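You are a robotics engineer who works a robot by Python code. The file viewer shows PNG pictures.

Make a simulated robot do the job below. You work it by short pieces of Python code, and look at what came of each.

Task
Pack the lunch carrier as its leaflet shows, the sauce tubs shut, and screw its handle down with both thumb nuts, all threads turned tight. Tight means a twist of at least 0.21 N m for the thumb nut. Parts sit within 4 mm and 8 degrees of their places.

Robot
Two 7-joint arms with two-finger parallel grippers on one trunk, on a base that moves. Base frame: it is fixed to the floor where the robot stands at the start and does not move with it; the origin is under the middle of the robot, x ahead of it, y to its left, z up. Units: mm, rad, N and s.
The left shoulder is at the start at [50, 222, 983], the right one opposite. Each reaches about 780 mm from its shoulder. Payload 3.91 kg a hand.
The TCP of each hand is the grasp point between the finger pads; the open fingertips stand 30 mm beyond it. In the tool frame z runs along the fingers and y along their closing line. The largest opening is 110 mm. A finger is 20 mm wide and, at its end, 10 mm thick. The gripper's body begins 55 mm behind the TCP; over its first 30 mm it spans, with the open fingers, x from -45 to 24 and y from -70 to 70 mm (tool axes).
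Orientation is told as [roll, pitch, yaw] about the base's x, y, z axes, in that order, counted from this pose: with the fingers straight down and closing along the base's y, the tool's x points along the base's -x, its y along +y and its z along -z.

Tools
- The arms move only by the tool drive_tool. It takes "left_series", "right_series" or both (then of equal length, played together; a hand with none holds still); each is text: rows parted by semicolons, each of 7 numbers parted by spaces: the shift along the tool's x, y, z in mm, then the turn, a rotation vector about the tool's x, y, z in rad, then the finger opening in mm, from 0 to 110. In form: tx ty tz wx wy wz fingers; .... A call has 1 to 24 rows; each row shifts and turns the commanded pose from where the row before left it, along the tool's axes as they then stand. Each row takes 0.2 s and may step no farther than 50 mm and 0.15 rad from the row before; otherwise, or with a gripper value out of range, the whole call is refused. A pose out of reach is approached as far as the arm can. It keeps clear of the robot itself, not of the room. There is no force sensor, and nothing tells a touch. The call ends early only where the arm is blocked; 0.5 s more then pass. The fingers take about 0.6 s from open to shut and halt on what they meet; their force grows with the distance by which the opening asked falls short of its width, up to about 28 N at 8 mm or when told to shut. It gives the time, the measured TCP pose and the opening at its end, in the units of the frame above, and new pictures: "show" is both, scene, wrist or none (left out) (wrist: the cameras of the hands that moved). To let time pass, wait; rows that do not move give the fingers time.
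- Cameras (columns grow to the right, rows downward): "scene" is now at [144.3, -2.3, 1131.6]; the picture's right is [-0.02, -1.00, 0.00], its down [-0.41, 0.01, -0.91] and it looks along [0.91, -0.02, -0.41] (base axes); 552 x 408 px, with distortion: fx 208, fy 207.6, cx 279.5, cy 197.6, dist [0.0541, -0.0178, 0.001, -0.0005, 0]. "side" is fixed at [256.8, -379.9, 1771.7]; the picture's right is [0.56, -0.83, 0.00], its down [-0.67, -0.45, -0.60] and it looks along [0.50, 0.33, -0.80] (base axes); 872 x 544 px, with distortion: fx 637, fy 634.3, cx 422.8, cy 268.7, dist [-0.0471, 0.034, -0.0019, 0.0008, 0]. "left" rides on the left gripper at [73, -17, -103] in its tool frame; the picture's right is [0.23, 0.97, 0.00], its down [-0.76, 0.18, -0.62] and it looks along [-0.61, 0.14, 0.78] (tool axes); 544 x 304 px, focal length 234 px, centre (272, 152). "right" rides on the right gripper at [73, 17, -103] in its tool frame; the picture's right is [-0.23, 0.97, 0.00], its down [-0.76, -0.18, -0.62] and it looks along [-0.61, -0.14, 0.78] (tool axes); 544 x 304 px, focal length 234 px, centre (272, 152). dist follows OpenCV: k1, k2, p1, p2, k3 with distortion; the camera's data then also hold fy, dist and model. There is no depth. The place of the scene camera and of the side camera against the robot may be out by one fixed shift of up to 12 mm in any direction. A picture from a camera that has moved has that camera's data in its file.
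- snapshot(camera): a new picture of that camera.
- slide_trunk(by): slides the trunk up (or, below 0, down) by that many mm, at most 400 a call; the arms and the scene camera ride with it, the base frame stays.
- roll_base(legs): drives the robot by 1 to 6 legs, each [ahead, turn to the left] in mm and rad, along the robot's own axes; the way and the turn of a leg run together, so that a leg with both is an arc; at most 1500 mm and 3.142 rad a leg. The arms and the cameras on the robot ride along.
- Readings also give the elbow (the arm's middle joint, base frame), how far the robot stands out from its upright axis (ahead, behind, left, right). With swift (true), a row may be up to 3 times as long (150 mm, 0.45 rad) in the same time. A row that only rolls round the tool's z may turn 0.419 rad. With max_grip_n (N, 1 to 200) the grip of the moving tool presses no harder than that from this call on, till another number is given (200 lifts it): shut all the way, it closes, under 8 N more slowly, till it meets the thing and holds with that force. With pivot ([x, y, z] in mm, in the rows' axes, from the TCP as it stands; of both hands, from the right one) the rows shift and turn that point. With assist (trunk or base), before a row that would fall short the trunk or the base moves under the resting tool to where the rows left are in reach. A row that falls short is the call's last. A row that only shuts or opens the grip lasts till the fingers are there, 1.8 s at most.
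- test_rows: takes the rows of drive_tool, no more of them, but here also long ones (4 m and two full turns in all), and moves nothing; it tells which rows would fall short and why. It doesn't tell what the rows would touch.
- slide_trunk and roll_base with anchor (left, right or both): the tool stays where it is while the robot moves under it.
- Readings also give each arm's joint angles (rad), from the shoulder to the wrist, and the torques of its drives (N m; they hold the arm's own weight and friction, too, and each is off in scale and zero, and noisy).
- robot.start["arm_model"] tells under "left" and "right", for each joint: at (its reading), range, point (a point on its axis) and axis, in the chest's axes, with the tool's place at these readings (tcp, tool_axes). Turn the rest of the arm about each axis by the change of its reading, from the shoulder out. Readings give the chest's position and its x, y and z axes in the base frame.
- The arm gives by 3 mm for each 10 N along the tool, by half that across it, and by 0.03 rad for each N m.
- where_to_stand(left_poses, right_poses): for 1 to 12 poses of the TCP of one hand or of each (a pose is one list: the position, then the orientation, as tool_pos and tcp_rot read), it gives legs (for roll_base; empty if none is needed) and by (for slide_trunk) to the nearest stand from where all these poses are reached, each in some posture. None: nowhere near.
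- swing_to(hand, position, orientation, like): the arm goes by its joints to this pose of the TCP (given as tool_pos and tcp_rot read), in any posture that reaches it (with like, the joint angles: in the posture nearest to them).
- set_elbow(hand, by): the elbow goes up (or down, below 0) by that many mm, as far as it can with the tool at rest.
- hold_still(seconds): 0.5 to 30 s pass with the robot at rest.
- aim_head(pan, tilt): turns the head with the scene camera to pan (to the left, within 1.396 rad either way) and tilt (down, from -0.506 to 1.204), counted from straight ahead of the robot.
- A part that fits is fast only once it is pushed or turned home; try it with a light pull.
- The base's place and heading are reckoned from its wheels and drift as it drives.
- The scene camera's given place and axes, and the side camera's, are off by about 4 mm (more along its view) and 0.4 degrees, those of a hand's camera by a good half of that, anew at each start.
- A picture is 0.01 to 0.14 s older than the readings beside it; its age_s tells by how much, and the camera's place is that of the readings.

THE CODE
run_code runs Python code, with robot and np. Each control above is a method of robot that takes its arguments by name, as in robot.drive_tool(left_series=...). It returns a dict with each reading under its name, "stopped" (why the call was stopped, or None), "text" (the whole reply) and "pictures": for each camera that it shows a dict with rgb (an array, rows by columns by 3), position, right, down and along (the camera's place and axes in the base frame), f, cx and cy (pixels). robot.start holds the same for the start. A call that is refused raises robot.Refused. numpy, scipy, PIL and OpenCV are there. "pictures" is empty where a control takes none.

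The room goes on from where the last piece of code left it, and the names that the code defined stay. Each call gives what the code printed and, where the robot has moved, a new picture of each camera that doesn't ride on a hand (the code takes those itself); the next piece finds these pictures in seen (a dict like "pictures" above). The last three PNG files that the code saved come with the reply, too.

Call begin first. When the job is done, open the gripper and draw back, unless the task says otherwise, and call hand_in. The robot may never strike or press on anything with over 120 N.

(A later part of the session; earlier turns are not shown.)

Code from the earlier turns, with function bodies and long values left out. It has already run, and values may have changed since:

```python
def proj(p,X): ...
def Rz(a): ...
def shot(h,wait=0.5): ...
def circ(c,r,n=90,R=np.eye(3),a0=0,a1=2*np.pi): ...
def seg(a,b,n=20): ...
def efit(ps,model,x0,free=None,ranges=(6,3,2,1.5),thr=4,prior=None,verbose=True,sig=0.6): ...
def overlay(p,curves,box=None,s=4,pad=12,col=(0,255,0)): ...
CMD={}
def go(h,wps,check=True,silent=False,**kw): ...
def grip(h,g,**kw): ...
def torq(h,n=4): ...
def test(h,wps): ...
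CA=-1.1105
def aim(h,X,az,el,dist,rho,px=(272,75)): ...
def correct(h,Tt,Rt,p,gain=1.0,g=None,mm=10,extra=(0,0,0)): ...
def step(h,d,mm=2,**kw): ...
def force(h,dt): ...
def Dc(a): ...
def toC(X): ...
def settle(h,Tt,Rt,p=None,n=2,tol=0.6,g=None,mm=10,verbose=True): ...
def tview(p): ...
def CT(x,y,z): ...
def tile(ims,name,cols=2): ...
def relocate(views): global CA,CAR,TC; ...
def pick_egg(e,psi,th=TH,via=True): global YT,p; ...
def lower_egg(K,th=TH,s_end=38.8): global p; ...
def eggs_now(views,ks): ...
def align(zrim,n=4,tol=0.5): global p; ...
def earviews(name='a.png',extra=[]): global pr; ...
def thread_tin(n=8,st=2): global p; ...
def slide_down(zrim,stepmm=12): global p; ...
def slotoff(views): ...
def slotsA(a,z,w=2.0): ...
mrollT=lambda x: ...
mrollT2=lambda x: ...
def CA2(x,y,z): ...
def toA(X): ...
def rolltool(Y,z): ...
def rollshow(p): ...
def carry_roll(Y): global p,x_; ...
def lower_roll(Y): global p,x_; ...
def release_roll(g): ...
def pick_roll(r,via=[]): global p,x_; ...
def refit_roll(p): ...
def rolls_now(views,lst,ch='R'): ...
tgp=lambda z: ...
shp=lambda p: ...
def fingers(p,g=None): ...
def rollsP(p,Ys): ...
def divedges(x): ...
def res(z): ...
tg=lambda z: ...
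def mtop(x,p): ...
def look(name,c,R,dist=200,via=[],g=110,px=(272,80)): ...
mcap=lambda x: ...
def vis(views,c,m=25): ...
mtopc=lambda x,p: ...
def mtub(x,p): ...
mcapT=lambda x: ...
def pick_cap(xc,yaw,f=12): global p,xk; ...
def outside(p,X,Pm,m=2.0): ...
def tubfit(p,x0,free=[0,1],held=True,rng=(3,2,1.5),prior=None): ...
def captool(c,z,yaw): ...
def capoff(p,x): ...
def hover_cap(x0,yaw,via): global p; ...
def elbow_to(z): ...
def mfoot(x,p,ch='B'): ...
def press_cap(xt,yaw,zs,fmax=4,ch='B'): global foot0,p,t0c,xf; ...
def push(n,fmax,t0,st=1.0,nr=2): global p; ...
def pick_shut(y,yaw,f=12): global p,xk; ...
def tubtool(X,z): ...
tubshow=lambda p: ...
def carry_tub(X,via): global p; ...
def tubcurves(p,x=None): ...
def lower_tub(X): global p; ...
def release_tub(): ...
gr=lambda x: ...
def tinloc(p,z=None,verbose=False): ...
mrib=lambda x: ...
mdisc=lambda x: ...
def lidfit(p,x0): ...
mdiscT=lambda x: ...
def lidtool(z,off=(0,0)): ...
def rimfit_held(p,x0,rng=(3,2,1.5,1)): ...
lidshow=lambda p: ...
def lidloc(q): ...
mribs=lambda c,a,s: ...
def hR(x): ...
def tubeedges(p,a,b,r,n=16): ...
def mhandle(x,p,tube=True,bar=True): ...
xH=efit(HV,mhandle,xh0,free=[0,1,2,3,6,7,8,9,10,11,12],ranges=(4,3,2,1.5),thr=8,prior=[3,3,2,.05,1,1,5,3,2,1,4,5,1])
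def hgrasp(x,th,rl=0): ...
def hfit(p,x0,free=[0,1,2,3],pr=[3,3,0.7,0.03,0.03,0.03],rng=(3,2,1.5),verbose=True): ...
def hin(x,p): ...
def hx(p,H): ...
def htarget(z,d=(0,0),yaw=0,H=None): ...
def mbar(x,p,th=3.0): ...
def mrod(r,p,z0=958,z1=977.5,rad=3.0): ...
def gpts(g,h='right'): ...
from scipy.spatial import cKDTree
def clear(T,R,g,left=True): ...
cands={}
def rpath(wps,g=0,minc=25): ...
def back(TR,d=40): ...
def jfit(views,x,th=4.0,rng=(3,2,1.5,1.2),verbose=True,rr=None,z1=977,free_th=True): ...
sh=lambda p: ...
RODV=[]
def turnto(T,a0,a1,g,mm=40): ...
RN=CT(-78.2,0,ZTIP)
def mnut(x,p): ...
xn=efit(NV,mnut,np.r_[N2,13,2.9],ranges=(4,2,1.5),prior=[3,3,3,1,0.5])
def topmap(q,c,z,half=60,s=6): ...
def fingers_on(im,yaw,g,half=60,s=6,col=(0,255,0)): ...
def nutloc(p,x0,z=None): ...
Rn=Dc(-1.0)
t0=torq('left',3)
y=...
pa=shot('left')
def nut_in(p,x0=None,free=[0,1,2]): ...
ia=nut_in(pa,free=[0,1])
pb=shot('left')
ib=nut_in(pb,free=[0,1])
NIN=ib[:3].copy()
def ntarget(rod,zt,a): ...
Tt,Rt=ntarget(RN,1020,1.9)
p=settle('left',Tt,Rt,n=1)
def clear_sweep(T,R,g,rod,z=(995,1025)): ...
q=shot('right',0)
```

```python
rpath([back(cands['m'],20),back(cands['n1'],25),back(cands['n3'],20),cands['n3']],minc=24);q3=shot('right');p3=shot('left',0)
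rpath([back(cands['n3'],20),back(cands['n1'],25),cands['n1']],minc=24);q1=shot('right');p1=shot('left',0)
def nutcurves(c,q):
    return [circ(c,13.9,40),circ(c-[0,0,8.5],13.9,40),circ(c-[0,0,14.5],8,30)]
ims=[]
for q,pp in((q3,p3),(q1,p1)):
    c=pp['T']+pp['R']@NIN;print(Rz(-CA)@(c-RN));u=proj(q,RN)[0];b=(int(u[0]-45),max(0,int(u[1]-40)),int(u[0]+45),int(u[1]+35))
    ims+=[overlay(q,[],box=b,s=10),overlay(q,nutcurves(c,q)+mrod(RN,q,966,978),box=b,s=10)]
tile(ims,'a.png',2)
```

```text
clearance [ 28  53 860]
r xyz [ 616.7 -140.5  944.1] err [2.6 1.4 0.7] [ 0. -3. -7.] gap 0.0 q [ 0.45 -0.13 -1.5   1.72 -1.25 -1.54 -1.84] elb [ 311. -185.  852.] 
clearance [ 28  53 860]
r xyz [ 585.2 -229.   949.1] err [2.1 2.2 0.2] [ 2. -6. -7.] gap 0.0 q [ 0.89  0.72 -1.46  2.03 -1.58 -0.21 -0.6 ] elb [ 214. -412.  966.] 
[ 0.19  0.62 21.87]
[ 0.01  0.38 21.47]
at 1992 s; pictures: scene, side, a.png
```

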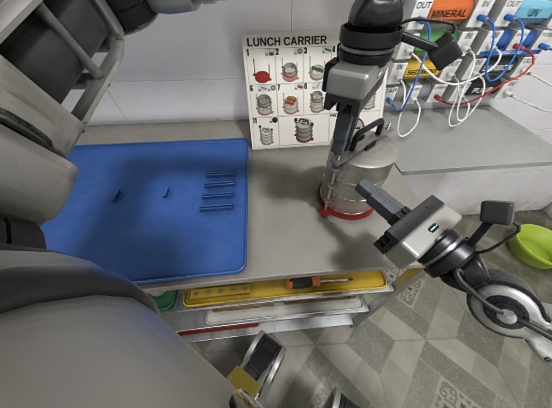

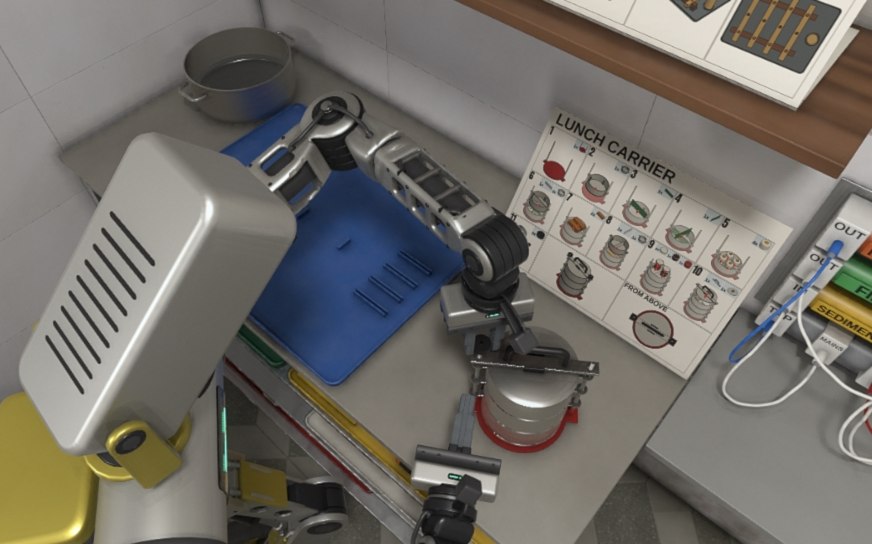

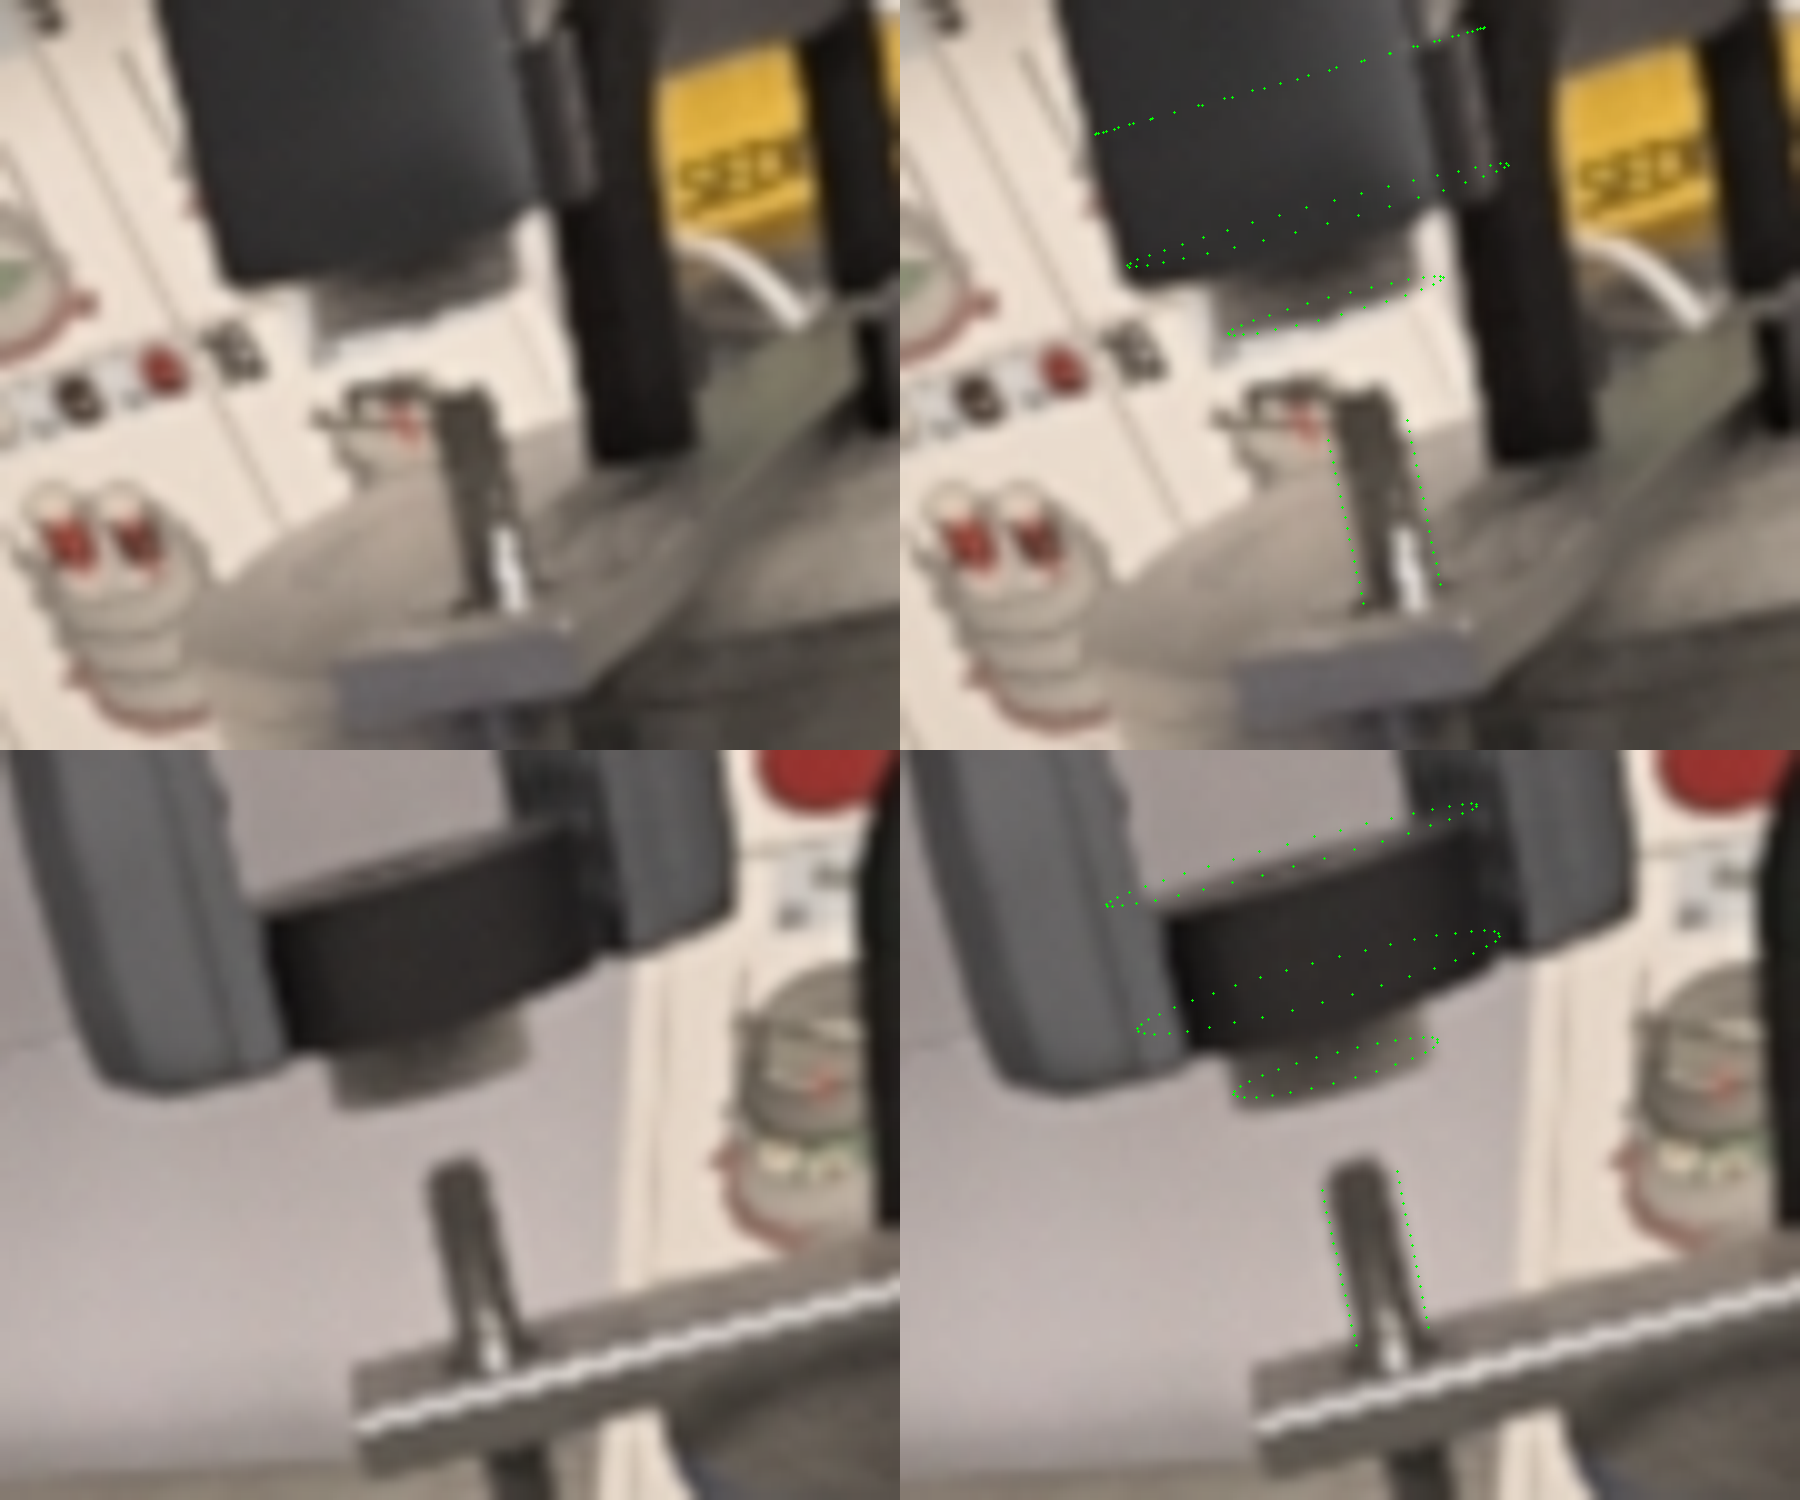

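```python
def arc_front(c,r,q,half=1.2,n=24):
    d=q['position']-c;a=np.arctan2(d[1],d[0]);return circ(c,r,n,a0=a-half,a1=a+half)
def sidefit(q,hb,rod,rh=None,rr=None,verbose=True,zr=(969,977.5),rng=(3,2,1.2)):
    """hb: centre of the hub's bottom. Gives hub minus rod across the view (+ to the picture's right), hub height, radii"""
    d=rod-q['position'];d[2]=0;d/=np.linalg.norm(d);s=np.array([d[1],-d[0],0])
    def mh(x,p):
        c=hb+s*x[0]+[0,0,x[1]];return [(*e,'gray',0) for e in tubeedges(p,c+[0,0,0.8],c+[0,0,3.5],x[2],8)]+[(*arc_front(c,x[2],p),'gray',0)]
    def mr(x,p):
        c=rod+s*x[0];return mrod(c,p,zr[0],zr[1],x[1])
    a=efit([q],mh,[0,0,rh or 7.8],ranges=rng,prior=[3,3,0.05 if rh else 1],verbose=False)
    b=efit([q],mr,[0,rr or 2.5],ranges=rng,prior=[3,0.05 if rr else 1],verbose=False)
    off=(hb-rod)@s+a[0]-b[0]
    if verbose: print('dir',(Rz(-CA)@s).round(2),'hub-rod %.2f'%off,'hub',a.round(2),'rod',b.round(2))
    return off,s,a,b,mh(a,q)+mr(b,q)
ims=[];res=[]
for q,pp,kw in((q1,p1,{}),(q3,p3,dict(rh=7.8))):
    hb=pp['T']+pp['R']@(NIN+[0,0,15.5]);r=sidefit(q,hb,RN,**kw);res.append(r);u=proj(q,RN)[0];b=(int(u[0]-45),max(0,int(u[1]-40)),int(u[0]+45),int(u[1]+35))
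    ims+=[overlay(q,r[4],box=b,s=10)]
off=np.linalg.solve([r[1][:2] for r in res],[r[0] for r in res]);print('hub-rod in carrier axes',(Rz(-CA)@np.r_[off,0]).round(2))
def mbartop(x,p): return mbar(np.r_[x,xH[6:]*[182/183,20/20.6,1,1,1,1,1]],p,5)
for pp in [RODV[1],p1]:
    xb=efit([pp],mbartop,np.r_[CT(0.6,0,965),CA,0,0],free=[0,1],ranges=(3,2,1.5),verbose=False);print('bar',Rz(-CA)@(xb[:3]-CT(0,0,965)))
tile(ims,'a.png',2)
```

```text
dir [ 1.   -0.01  0.  ] hub-rod -0.12 hub [-0.44  0.06  7.63] rod [-0.24  2.47]
dir [ 0.41 -0.91  0.  ] hub-rod -1.71 hub [-1.27  0.91  7.79] rod [0.03 2.46]
hub-rod in carrier axes [-0.11  1.83  0.  ]
bar [0.87 1.29 0.  ]
bar [0.86 0.71 0.  ]
at 1992 s; pictures: a.png
```

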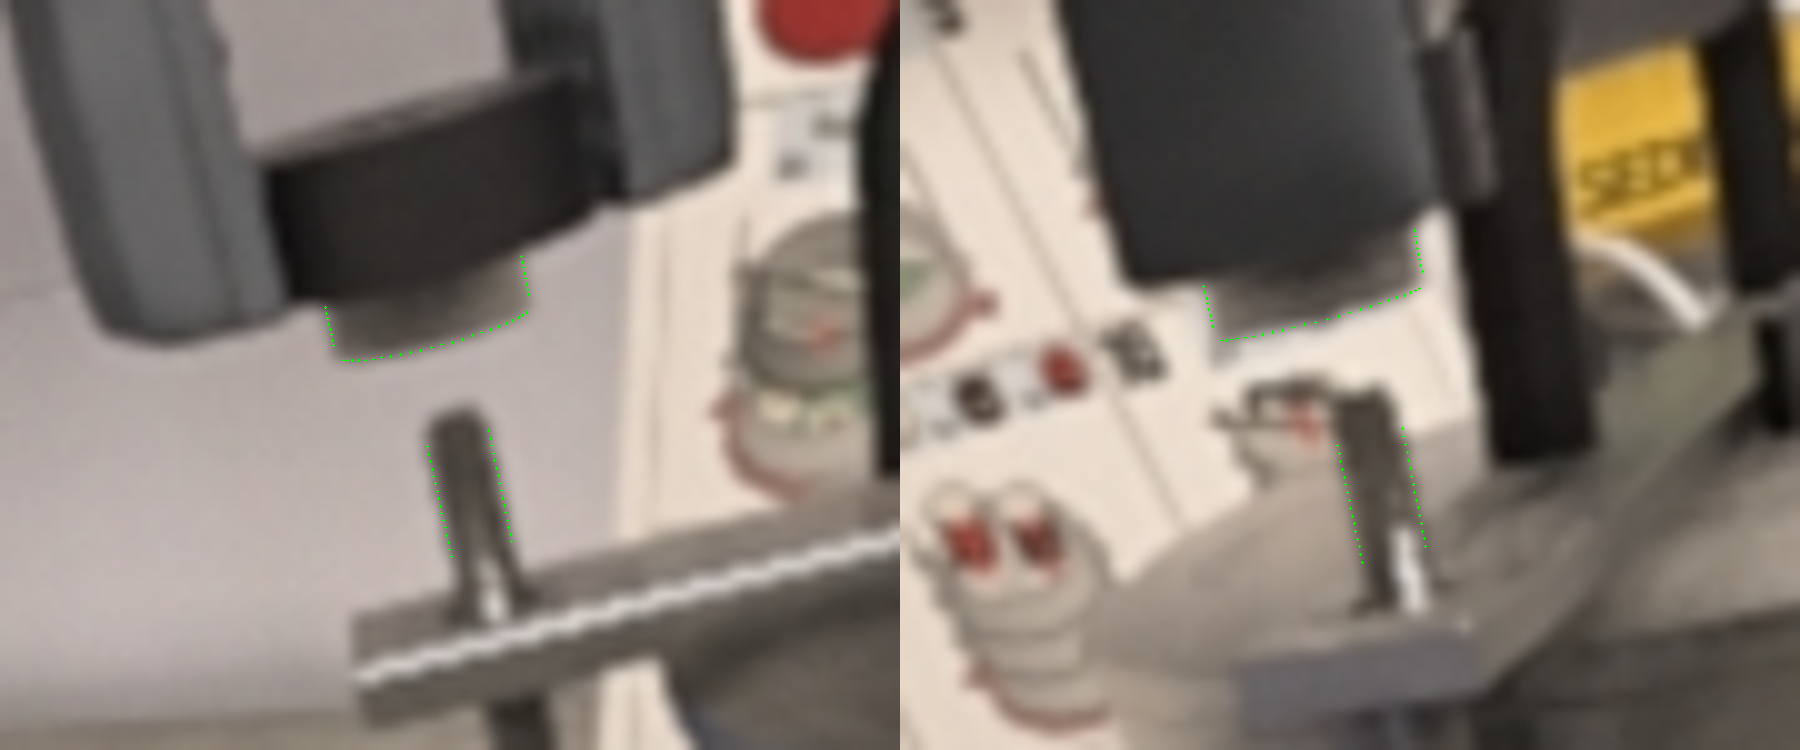

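```python
NIN=np.array([-0.4,-0.08,20.4]);RN=RN+Rz(CA)@[0,-0.5,0]
rpath([back(cands['n1'],25),back(cands['n3'],20),cands['n3']],minc=24)
Tt,Rt=ntarget(RN,1016.5,1.9);p=shot('left',0)
correct('left',Tt,Rt,p,mm=2)
def chk(**kw):
    global p,q
    p=shot('left');q=shot('right',0);hb=p['T']+p['R']@(NIN+[0,0,14.5]);r=sidefit(q,hb,RN,rh=7.65,rr=2.47,**kw);print('   pose',(Rz(-CA)@(hb-RN)).round(2));return r
r=chk()
u=proj(q,RN)[0];b=(int(u[0]-45),max(0,int(u[1]-40)),int(u[0]+45),int(u[1]+35));tile([overlay(q,r[4],box=b,s=10)],'a.png')
```

```text
clearance [ 28  53 860]
r xyz [ 616.6 -139.   945.2] err [2.5 2.9 1.8] [ 3.  1. -5.] gap 0.0 q [ 0.49 -0.13 -1.52  1.73 -1.21 -1.58 -1.84] elb [ 320. -189.  856.] 
dir [ 0.41 -0.91  0.  ] hub-rod -0.80 hub [0.02 0.77 7.65] rod [-0.81  2.47]
   pose [0.51 2.01 2.7 ]
at 1997 s; pictures: scene, side, a.png
```

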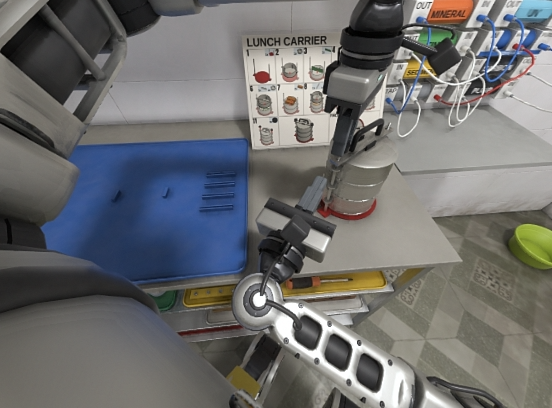

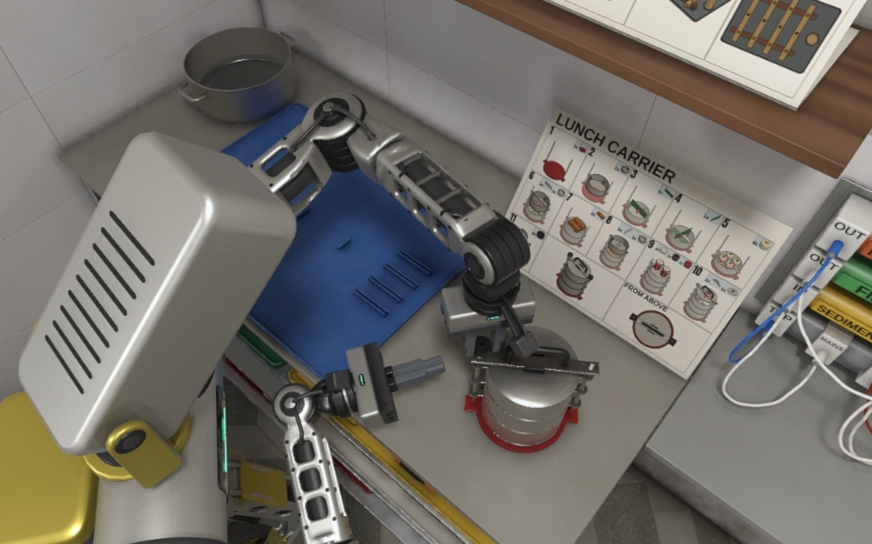

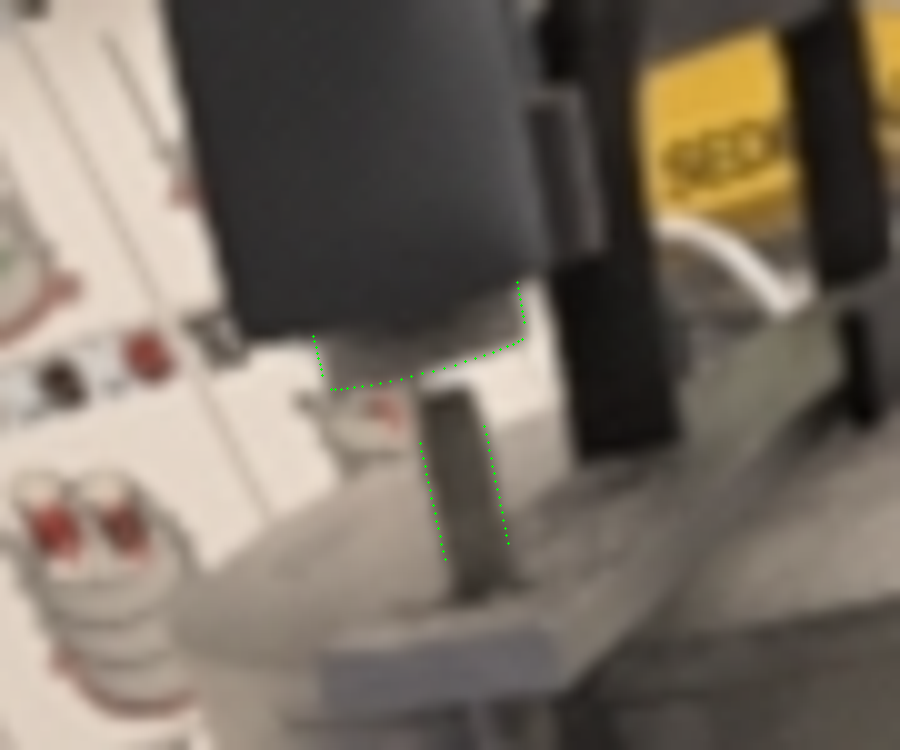

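```python
def barloc(p,x0=None):
    x0=np.r_[CT(0.8,0.8,965),CA,0,0] if x0 is None else x0
    return efit([p],mbartop,x0,free=[0,1],ranges=(3,2,1.5),verbose=False)
def relbar(p): return Rz(-CA)@(p['T']+p['R']@NIN-barloc(p)[:3])
print('ref p1',relbar(p1).round(2),'-> X off -0.12;  p3',relbar(p3).round(2),'-> Y off 1.83; now',relbar(p).round(2))
for i in range(3):
    rb=relbar(p);ex=rb[0]-relbar(p1)[0]-0.12;ey=(0.41*ex-r[0])/0.91;print('ex,ey',round(ex,2),round(ey,2))
    if np.hypot(ex,ey)<0.4: break
    step('left',Rz(CA)@[-ex*0.9,-ey*0.9,0],1);r=chk()
print(relbar(p))
```

```text
Traceback (most recent call last):
  File "code183", line 4, in relbar
    def relbar(p): return Rz(-CA)@(p['T']+p['R']@NIN-barloc(p)[:3])
                                                     ~~~~~~^^^
  File "code183", line 3, in barloc
    return efit([p],mbartop,x0,free=[0,1],ranges=(3,2,1.5),verbose=False)
  File "code28", line 53, in efit
    s_=least_squares(res,x[free],loss='cauchy',f_scale=max(0.25,rg/6),x_scale='jac');x[free]=s_.x
  File "code28", line 50, in res
    r=[((proj(ps[ip],ms[ip][ic][0][i])-e)*n).sum(1) for ip,ic,i,e,n in data]
                     ~~~~~~~~~~~~~^^^
IndexError: index 0 is out of bounds for axis 0 with size 0
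at 1997 s; pictures: none, as the robot has not moved
```

```python
def mbartop(x,p):
    R=hR(x);P=lambda *v:np.array(x[:3])+R@v;L,W=91,10;cs=[(-L,-W),(L,-W),(L,W),(-L,W)];o=[]
    for i in range(4):
        a,b=np.array(cs[i],float),np.array(cs[(i+1)%4],float);a,b=a+(b-a)*0.02,b-(b-a)*0.02
        o.append((*seg(P(*a,0),P(*b,0),90 if i%2==0 else 14),'gray',0))
    return o
print('ref p1',relbar(p1).round(2),'-> X off -0.12;  p3',relbar(p3).round(2),'-> Y off 1.83; now',relbar(p).round(2))
for i in range(3):
    rb=relbar(p);ex=rb[0]-relbar(p1)[0]-0.12;ey=(0.41*ex-r[0])/0.91;print('ex,ey',round(ex,2),round(ey,2))
    if np.hypot(ex,ey)<0.4 or np.hypot(ex,ey)>2.5: break
    step('left',Rz(CA)@[-ex*0.9,-ey*0.9,0],1);r=chk()
print(relbar(p))
u=proj(q,RN)[0];b=(int(u[0]-45),max(0,int(u[1]-40)),int(u[0]+45),int(u[1]+35));tile([overlay(q,r[4],box=b,s=10),overlay(p,mbartop(barloc(p),p),box=(170,20,370,180),s=5)],'a.png')
```

```text
ref p1 [-79.29   0.39  34.76] -> X off -0.12;  p3 [-79.15   1.06  35.16] -> Y off 1.83; now [-78.36  -0.1   31.5 ]
ex,ey 0.81 1.25
dir [ 0.41 -0.91  0.  ] hub-rod 1.08 hub [-0.33  0.68  7.65] rod [-0.85  2.46]
   pose [ 0.28 -0.48  2.95]
ex,ey -0.24 -1.29
dir [ 0.41 -0.91  0.  ] hub-rod 1.14 hub [-0.38  1.04  7.65] rod [-0.83  2.47]
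   pose [ 0.67 -0.46  2.59]
ex,ey 0.93 -0.84
dir [ 0.41 -0.91  0.  ] hub-rod -1.83 hub [-0.53  0.75  7.65] rod [-0.85  2.47]
   pose [-1.04  1.89  3.  ]
[-79.31   0.57  31.8 ]
at 2001 s; pictures: scene, side, a.png
```

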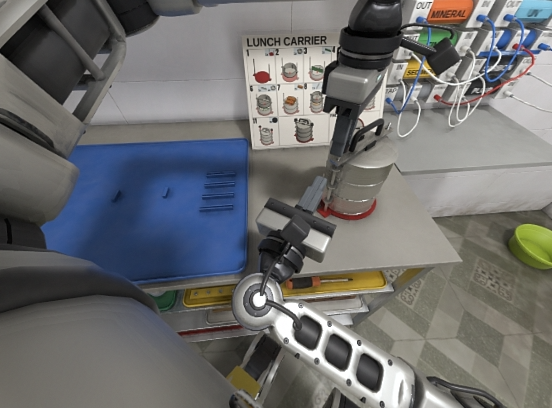

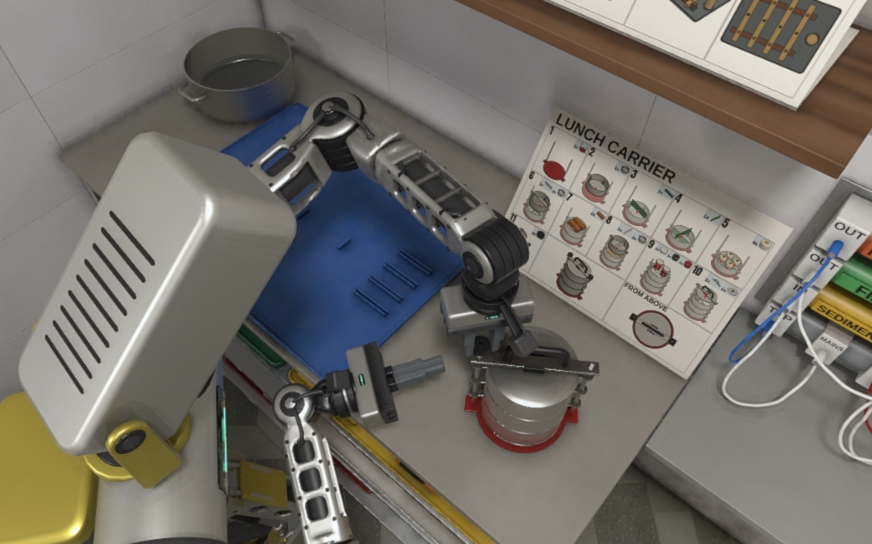

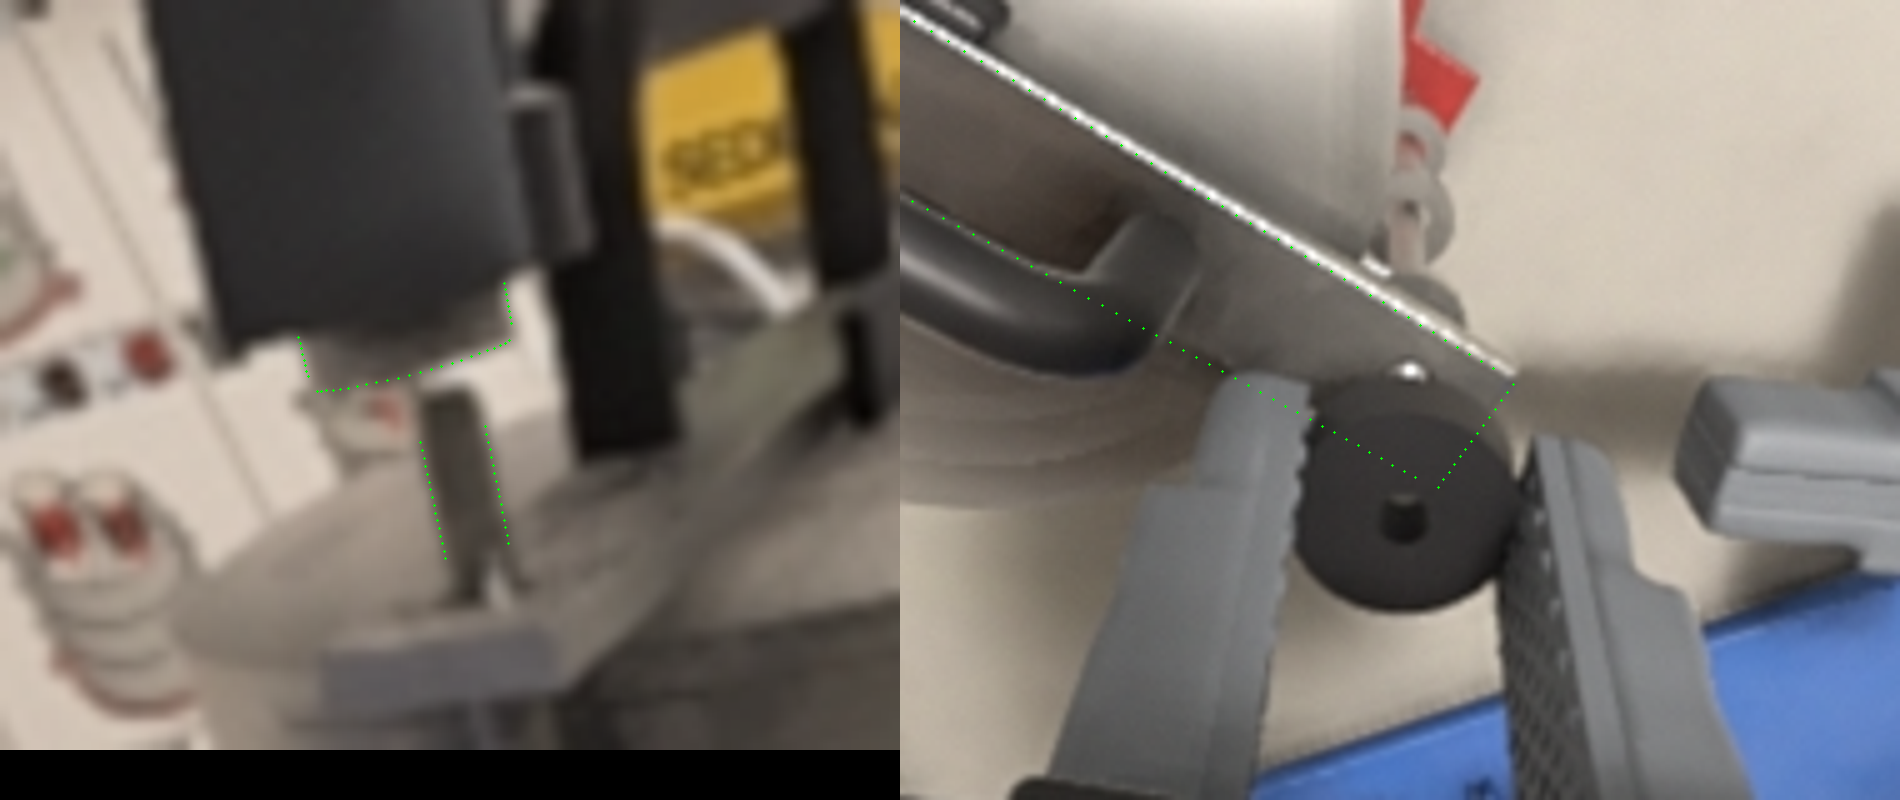

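```python
XREF=relbar(p1)[0]+0.12
def err2():
    rb=relbar(p);ex=rb[0]-XREF;ey=(0.41*ex-r[0])/0.91;return np.array([ex,ey])
for i in range(6):
    e=err2();print('e',e.round(2))
    if np.hypot(*e)<0.5 or np.hypot(*e)>3: break
    step('left',Rz(CA)@np.r_[-e*0.4,0],1);r=chk()
print(err2(),relbar(p))
```

```text
e [-0.14  1.95]
dir [ 0.41 -0.91  0.  ] hub-rod -0.42 hub [-0.81  1.52  7.65] rod [-0.83  2.47]
   pose [-0.03  0.47  2.11]
e [-0.48  0.25]
dir [ 0.41 -0.91  0.  ] hub-rod -0.66 hub [-0.94  1.41  7.64] rod [-0.85  2.47]
   pose [-0.08  0.6   2.21]
e [-0.43  0.53]
dir [ 0.41 -0.91  0.  ] hub-rod -0.69 hub [-0.98  1.43  7.64] rod [-0.83  2.47]
   pose [-0.03  0.58  2.21]
e [-0.36  0.59]
dir [ 0.41 -0.91  0.  ] hub-rod -0.63 hub [-0.99  1.44  7.64] rod [-0.86  2.46]
   pose [-0.05  0.54  2.21]
e [-0.36  0.53]
dir [ 0.41 -0.91  0.  ] hub-rod 0.55 hub [-0.43  1.36  7.65] rod [-0.84  2.47]
   pose [ 0.26 -0.04  2.31]
e [ 0.84 -0.23]
dir [ 0.41 -0.91  0.  ] hub-rod 1.18 hub [0.29 1.38 7.65] rod [-0.85  2.47]
   pose [0.26 0.07 2.31]
[-0.66 -1.59] [-79.83  -1.56  31.11]
at 2006 s; pictures: scene, side
```

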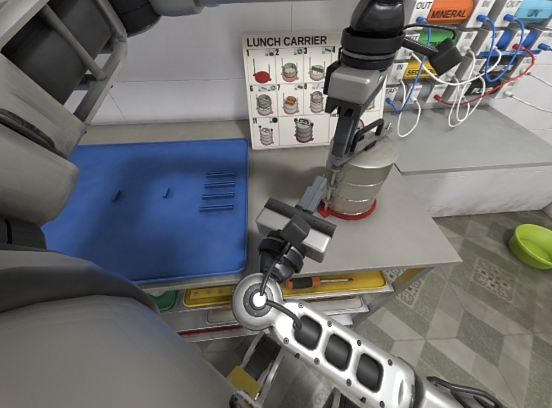

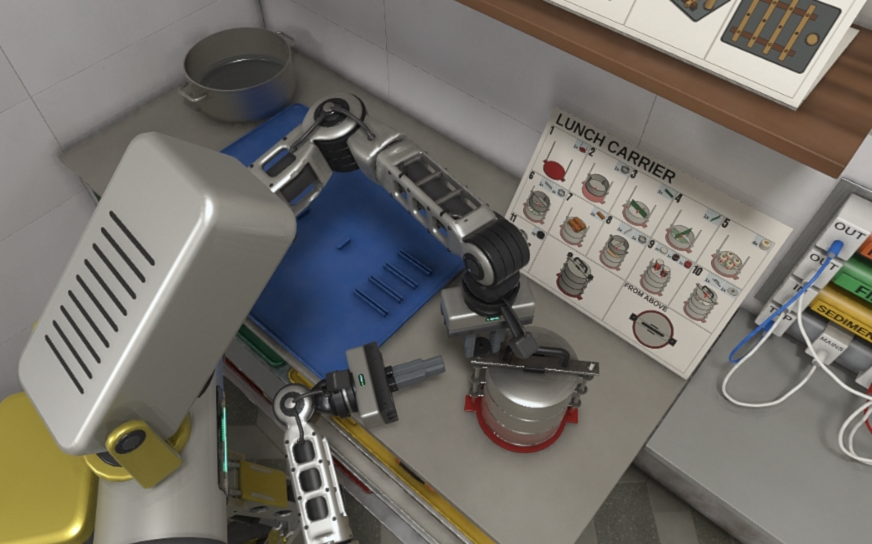

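```python
sdir=r[1]
for i in range(4):
    if abs(r[0])<0.7: break
    step('left',-sdir*r[0]*0.4,1);r=chk()
t0=torq('left',4);r=chk()
for i in range(9):
    step('left',np.array([0,0,-0.8])-sdir*np.clip(r[0],-1,1)*0.2,1)
    F=force('left',torq('left',2)-t0);r=chk(zr=(967,972));print('   F',(Rz(-CA)@F).round(1),'cmd z %.1f'%CMD['left'][0][2],'hub z %.2f'%((p['T']+p['R']@(NIN+[0,0,14.5]))[2]+r[2][1]))
    if F[2]>2.5: break
u=proj(q,RN)[0];b=(int(u[0]-45),max(0,int(u[1]-40)),int(u[0]+45),int(u[1]+35));tile([overlay(q,r[4],box=b,s=10),overlay(p,[],box=(170,20,370,180),s=5)],'a.png')
```

```text
dir [ 0.41 -0.91  0.  ] hub-rod 1.10 hub [0.7  1.74 7.65] rod [-0.87  2.47]
   pose [-0.17  0.44  1.98]
dir [ 0.41 -0.91  0.  ] hub-rod 1.11 hub [0.62 1.79 7.65] rod [-0.84  2.47]
   pose [-0.12  0.32  1.93]
dir [ 0.41 -0.91  0.  ] hub-rod -1.39 hub [-0.81  0.67  7.65] rod [-0.86  2.47]
   pose [-1.61  0.87  2.99]
dir [ 0.41 -0.91  0.  ] hub-rod -0.48 hub [-0.68  1.24  7.65] rod [-0.83  2.47]
   pose [-0.57  0.44  2.32]
dir [ 0.41 -0.91  0.  ] hub-rod -0.62 hub [-0.72  1.2   7.64] rod [-0.83  2.47]
   pose [-0.57  0.54  2.32]
dir [ 0.41 -0.91  0.  ] hub-rod -0.68 hub [-0.73  1.27  7.64] rod [-0.79  2.47]
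   pose [-0.57  0.55  2.32]
   F [-0.  -0.1  0.2] cmd z 1018.8 hub z 982.89
dir [ 0.41 -0.91  0.  ] hub-rod -0.79 hub [-1.02  0.76  7.64] rod [-0.78  2.47]
   pose [-0.52  0.37  1.67]
   F [-0.1 -0.2 -0. ] cmd z 1018.0 hub z 981.73
dir [ 0.41 -0.91  0.  ] hub-rod 1.17 hub [1.03 1.22 7.65] rod [-0.81  2.47]
   pose [-0.18  0.66  0.13]
   F [-0.1 -0.3  0. ] cmd z 1017.2 hub z 980.65
dir [ 0.41 -0.91  0.  ] hub-rod 1.17 hub [0.65 1.34 7.65] rod [-0.83  2.47]
   pose [-0.25  0.23 -0.94]
   F [ 0.6 -0.5  0.1] cmd z 1016.4 hub z 979.70
dir [ 0.41 -0.91  0.  ] hub-rod 1.16 hub [0.66 1.34 7.65] rod [-0.83  2.46]
   pose [-0.24  0.25 -0.93]
   F [ 0.5 -0.3  0. ] cmd z 1015.6 hub z 979.71
dir [ 0.41 -0.91  0.  ] hub-rod 1.10 hub [ 0.33 -0.33  7.65] rod [-0.86  2.47]
   pose [ 0.02  0.12 -0.79]
   F [0.3 0.1 0.1] cmd z 1014.8 hub z 978.18
dir [ 0.41 -0.91  0.  ] hub-rod 1.10 hub [1.03 1.28 7.65] rod [-0.85  2.46]
   pose [-1.11  0.36 -2.87]
   F [ 0.3 -0.2 -0.1] cmd z 1014.0 hub z 977.71
dir [ 0.41 -0.91  0.  ] hub-rod 1.24 hub [0.98 1.   7.65] rod [-0.95  2.47]
   pose [-0.38  0.58 -3.77]
   F [ 2.5 -1.8  1.5] cmd z 1013.2 hub z 976.53
dir [ 0.41 -0.91  0.  ] hub-rod -0.85 hub [-0.58  1.67  7.65] rod [-1.01  2.47]
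   pose [-1.73  0.63 -4.9 ]
   F [ 2.7 -2.   1.4] cmd z 1012.4 hub z 976.07
at 2029 s; pictures: scene, side, a.png
```

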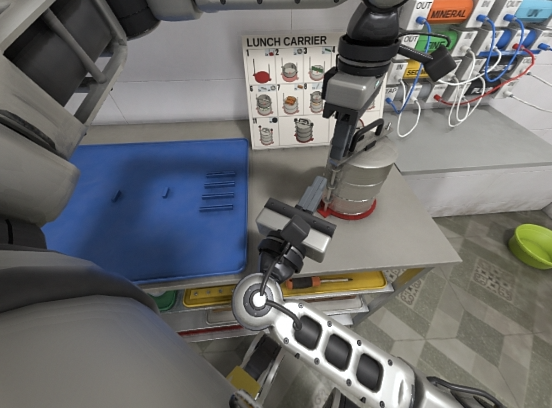

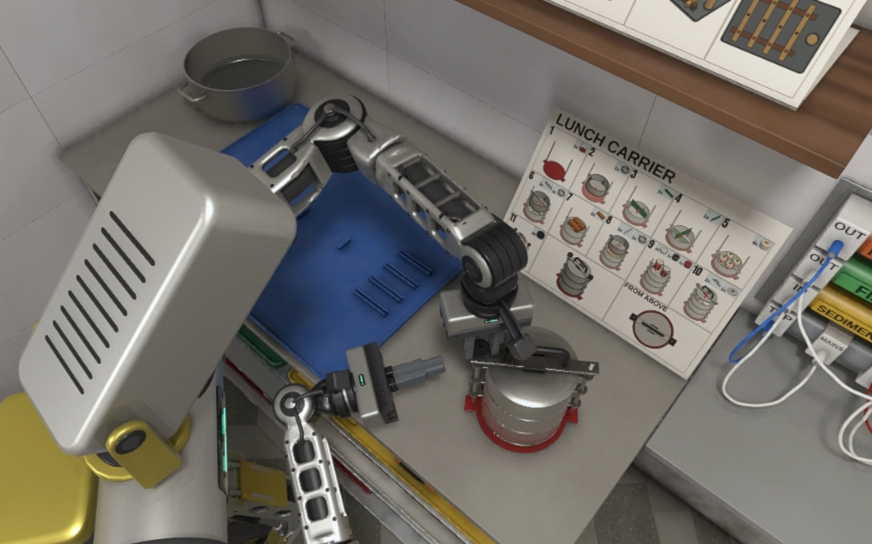

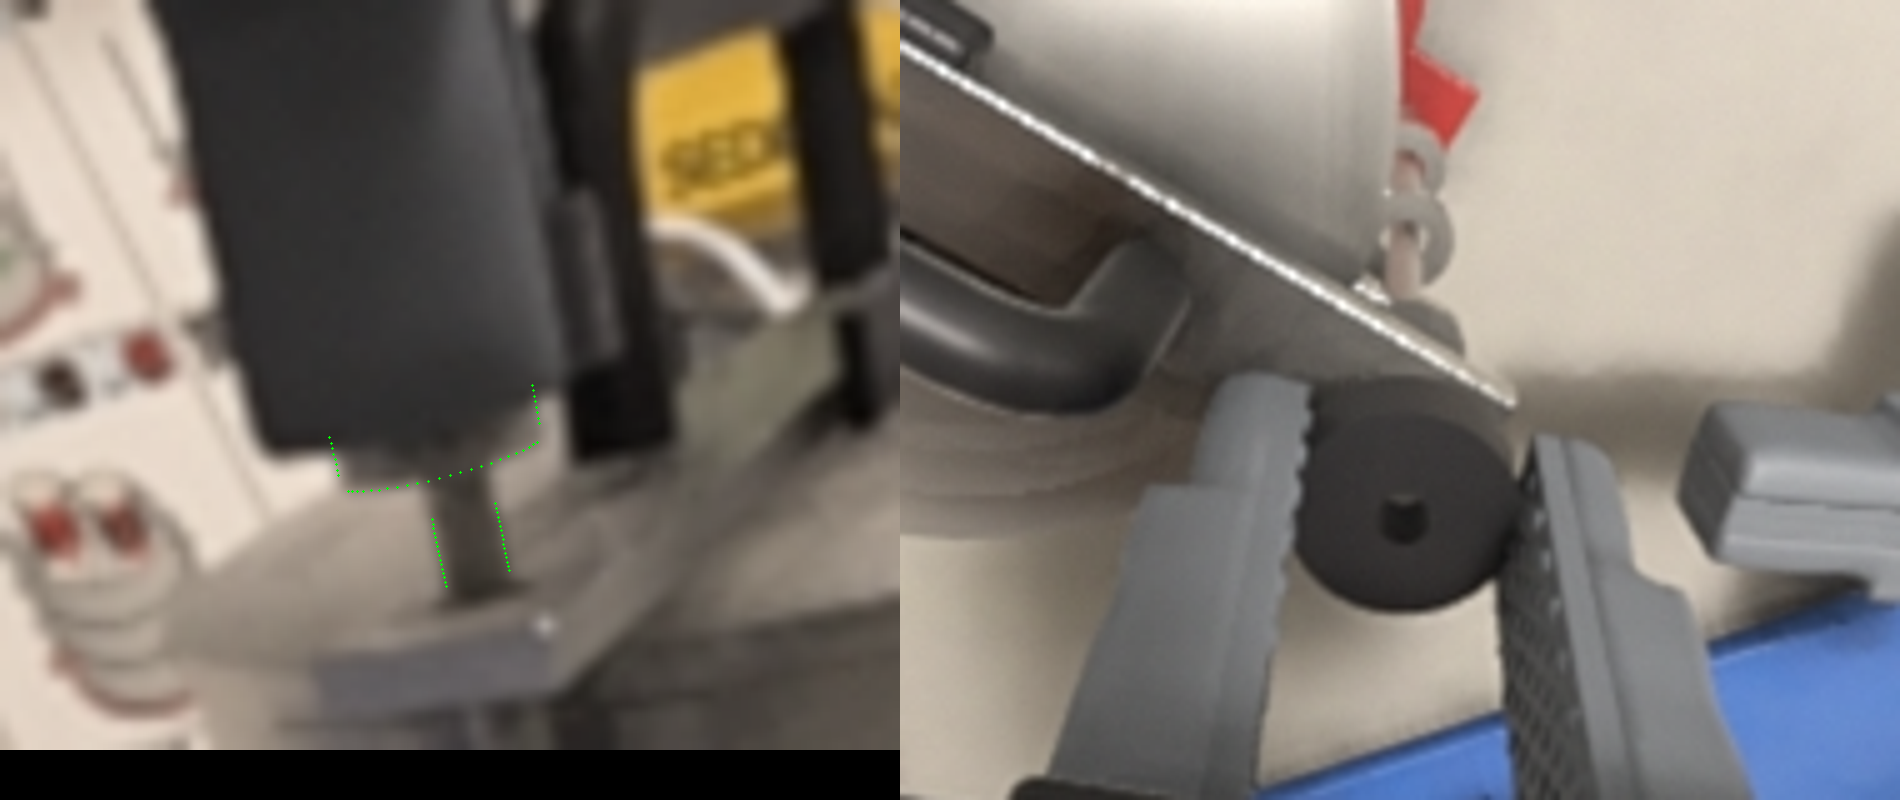

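```python
def FT(n=2):
    dt=torq('left',n)-t0;return force('left',dt),dt
for i in range(8):
    F,dt=FT()
    d=np.r_[np.clip(F[:2]*0.15,-0.5,0.5),-0.6 if (np.linalg.norm(F[:2])<1.5 and F[2]<3) else 0]
    r=chk(zr=(966.5,970),verbose=False);print('F',(Rz(-CA)@F).round(1),'t7 %.3f'%dt[6],'cmd z %.1f'%CMD['left'][0][2],'hub z %.2f'%((p['T']+p['R']@(NIN+[0,0,14.5]))[2]+r[2][1]),'off %.2f'%r[0])
    if F[2]>3 and np.linalg.norm(F[:2])<1.5: break
    step('left',d,1)
u=proj(q,RN)[0];b=(int(u[0]-45),max(0,int(u[1]-40)),int(u[0]+45),int(u[1]+35));tile([overlay(q,r[4],box=b,s=10),overlay(p,[],box=(170,20,370,180),s=5)],'a.png')
```

```text
pose [-1.04  0.51 -4.89]
F [ 2.7 -2.3  0.8] t7 0.003 cmd z 1012.4 hub z 975.66 off 1.32
   pose [-0.93  0.24 -4.79]
F [ 0.6 -0.4  0.2] t7 -0.002 cmd z 1012.4 hub z 975.67 off 1.17
   pose [-0.92  0.23 -4.79]
F [ 0.3 -0.4  0.2] t7 0.007 cmd z 1011.8 hub z 975.61 off 1.17
   pose [-0.09  0.4  -5.44]
F [0.1 0.1 0.1] t7 -0.017 cmd z 1011.2 hub z 974.57 off 1.05
   pose [-0.09  0.4  -5.39]
F [ 0.  -0.1 -0. ] t7 -0.007 cmd z 1010.6 hub z 974.74 off 1.07
   pose [-0.29  0.89 -6.7 ]
F [ 0.1 -0.2  0.2] t7 0.003 cmd z 1010.0 hub z 973.44 off 1.03
   pose [-0.3  0.9 -6.7]
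F [-0.   0.2  0. ] t7 -0.012 cmd z 1009.4 hub z 973.48 off 1.06
   pose [-1.15  1.25 -7.78]
F [ 0.2 -0.3  0.1] t7 -0.022 cmd z 1008.8 hub z 972.73 off -0.60
at 2044 s; pictures: scene, side, a.png
```

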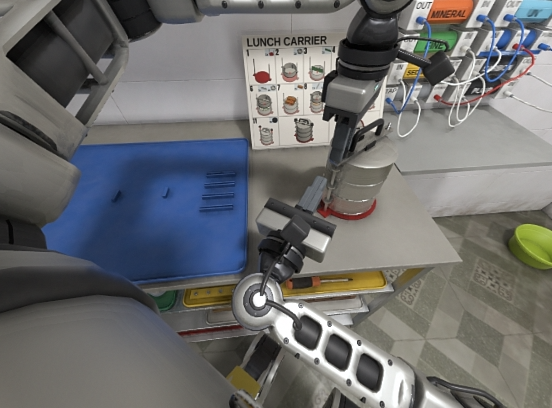

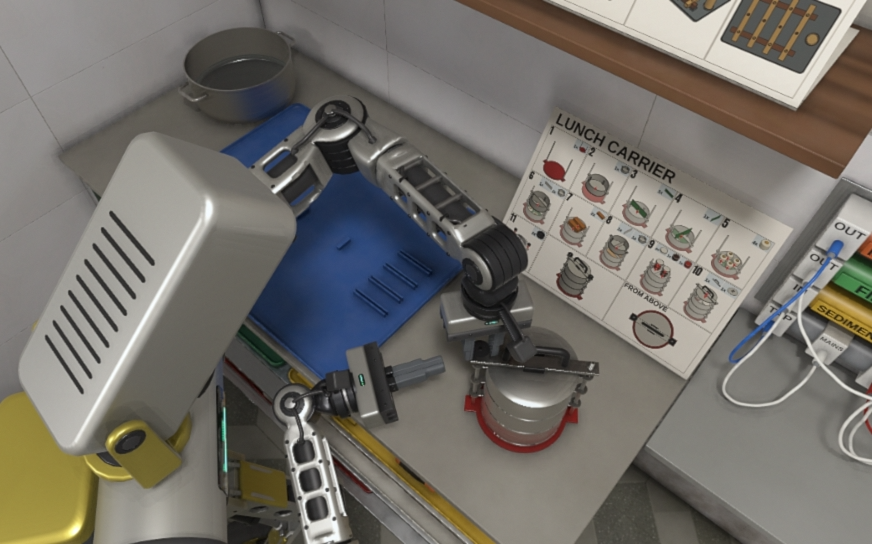

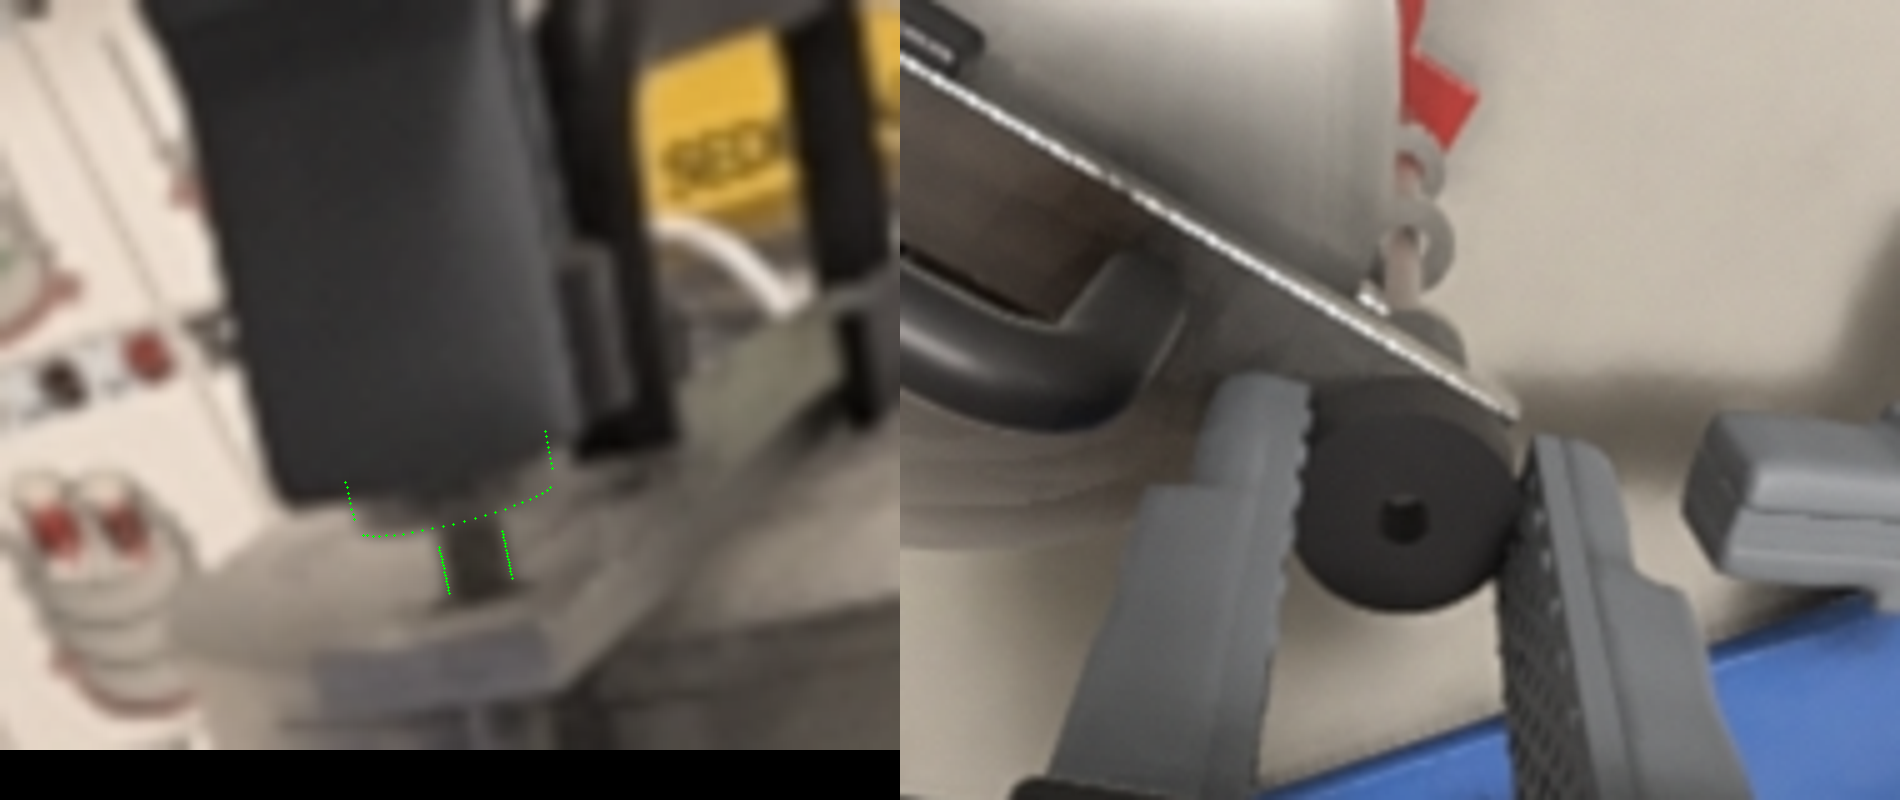

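```python
for i in range(12):
    F,dt=FT()
    d=np.r_[np.clip(F[:2]*0.15,-0.5,0.5)*(np.linalg.norm(F[:2])>0.8),-0.6 if (np.linalg.norm(F[:2])<1.5 and F[2]<3) else 0]
    p=shot('left',0);print('F',(Rz(-CA)@F).round(1),'t7 %.3f'%dt[6],'cmd z %.1f'%CMD['left'][0][2],'hub',(Rz(-CA)@(p['T']+p['R']@(NIN+[0,0,14.5])-RN*[1,1,0])).round(1))
    if F[2]>3 and np.linalg.norm(F[:2])<1.5: break
    step('left',d,1)
q=shot('right',0)
u=proj(q,RN)[0];b=(int(u[0]-45),max(0,int(u[1]-40)),int(u[0]+45),int(u[1]+35));tile([overlay(q,[],box=b,s=10),overlay(p,[],box=(170,20,370,180),s=5)],'a.png')
```

```text
F [ 0.1 -0.1  0. ] t7 0.013 cmd z 1008.2 hub [ -0.9   1.1 970.3]
F [ 0.3 -0.  -0.1] t7 -0.017 cmd z 1007.6 hub [ -0.9   1.2 970.3]
F [ 0.9 -0.6  0.2] t7 0.003 cmd z 1007.0 hub [ -0.2  -0.3 969.3]
F [ 0.9 -0.5  0.1] t7 -0.002 cmd z 1006.4 hub [ -0.3  -0.2 969.3]
F [ 0.8 -0.1 -0.1] t7 -0.017 cmd z 1005.8 hub [ -0.4   0.6 968.6]
F [-0.   0.1  2.9] t7 0.003 cmd z 1005.2 hub [ -0.4   0.6 968.6]
F [0.  0.3 2.7] t7 -0.022 cmd z 1004.6 hub [ -0.4   0.6 968.6]
F [0.1 0.8 4.9] t7 -0.007 cmd z 1004.0 hub [ -0.4   0.6 968.6]
at 2055 s; pictures: scene, side, a.png
```

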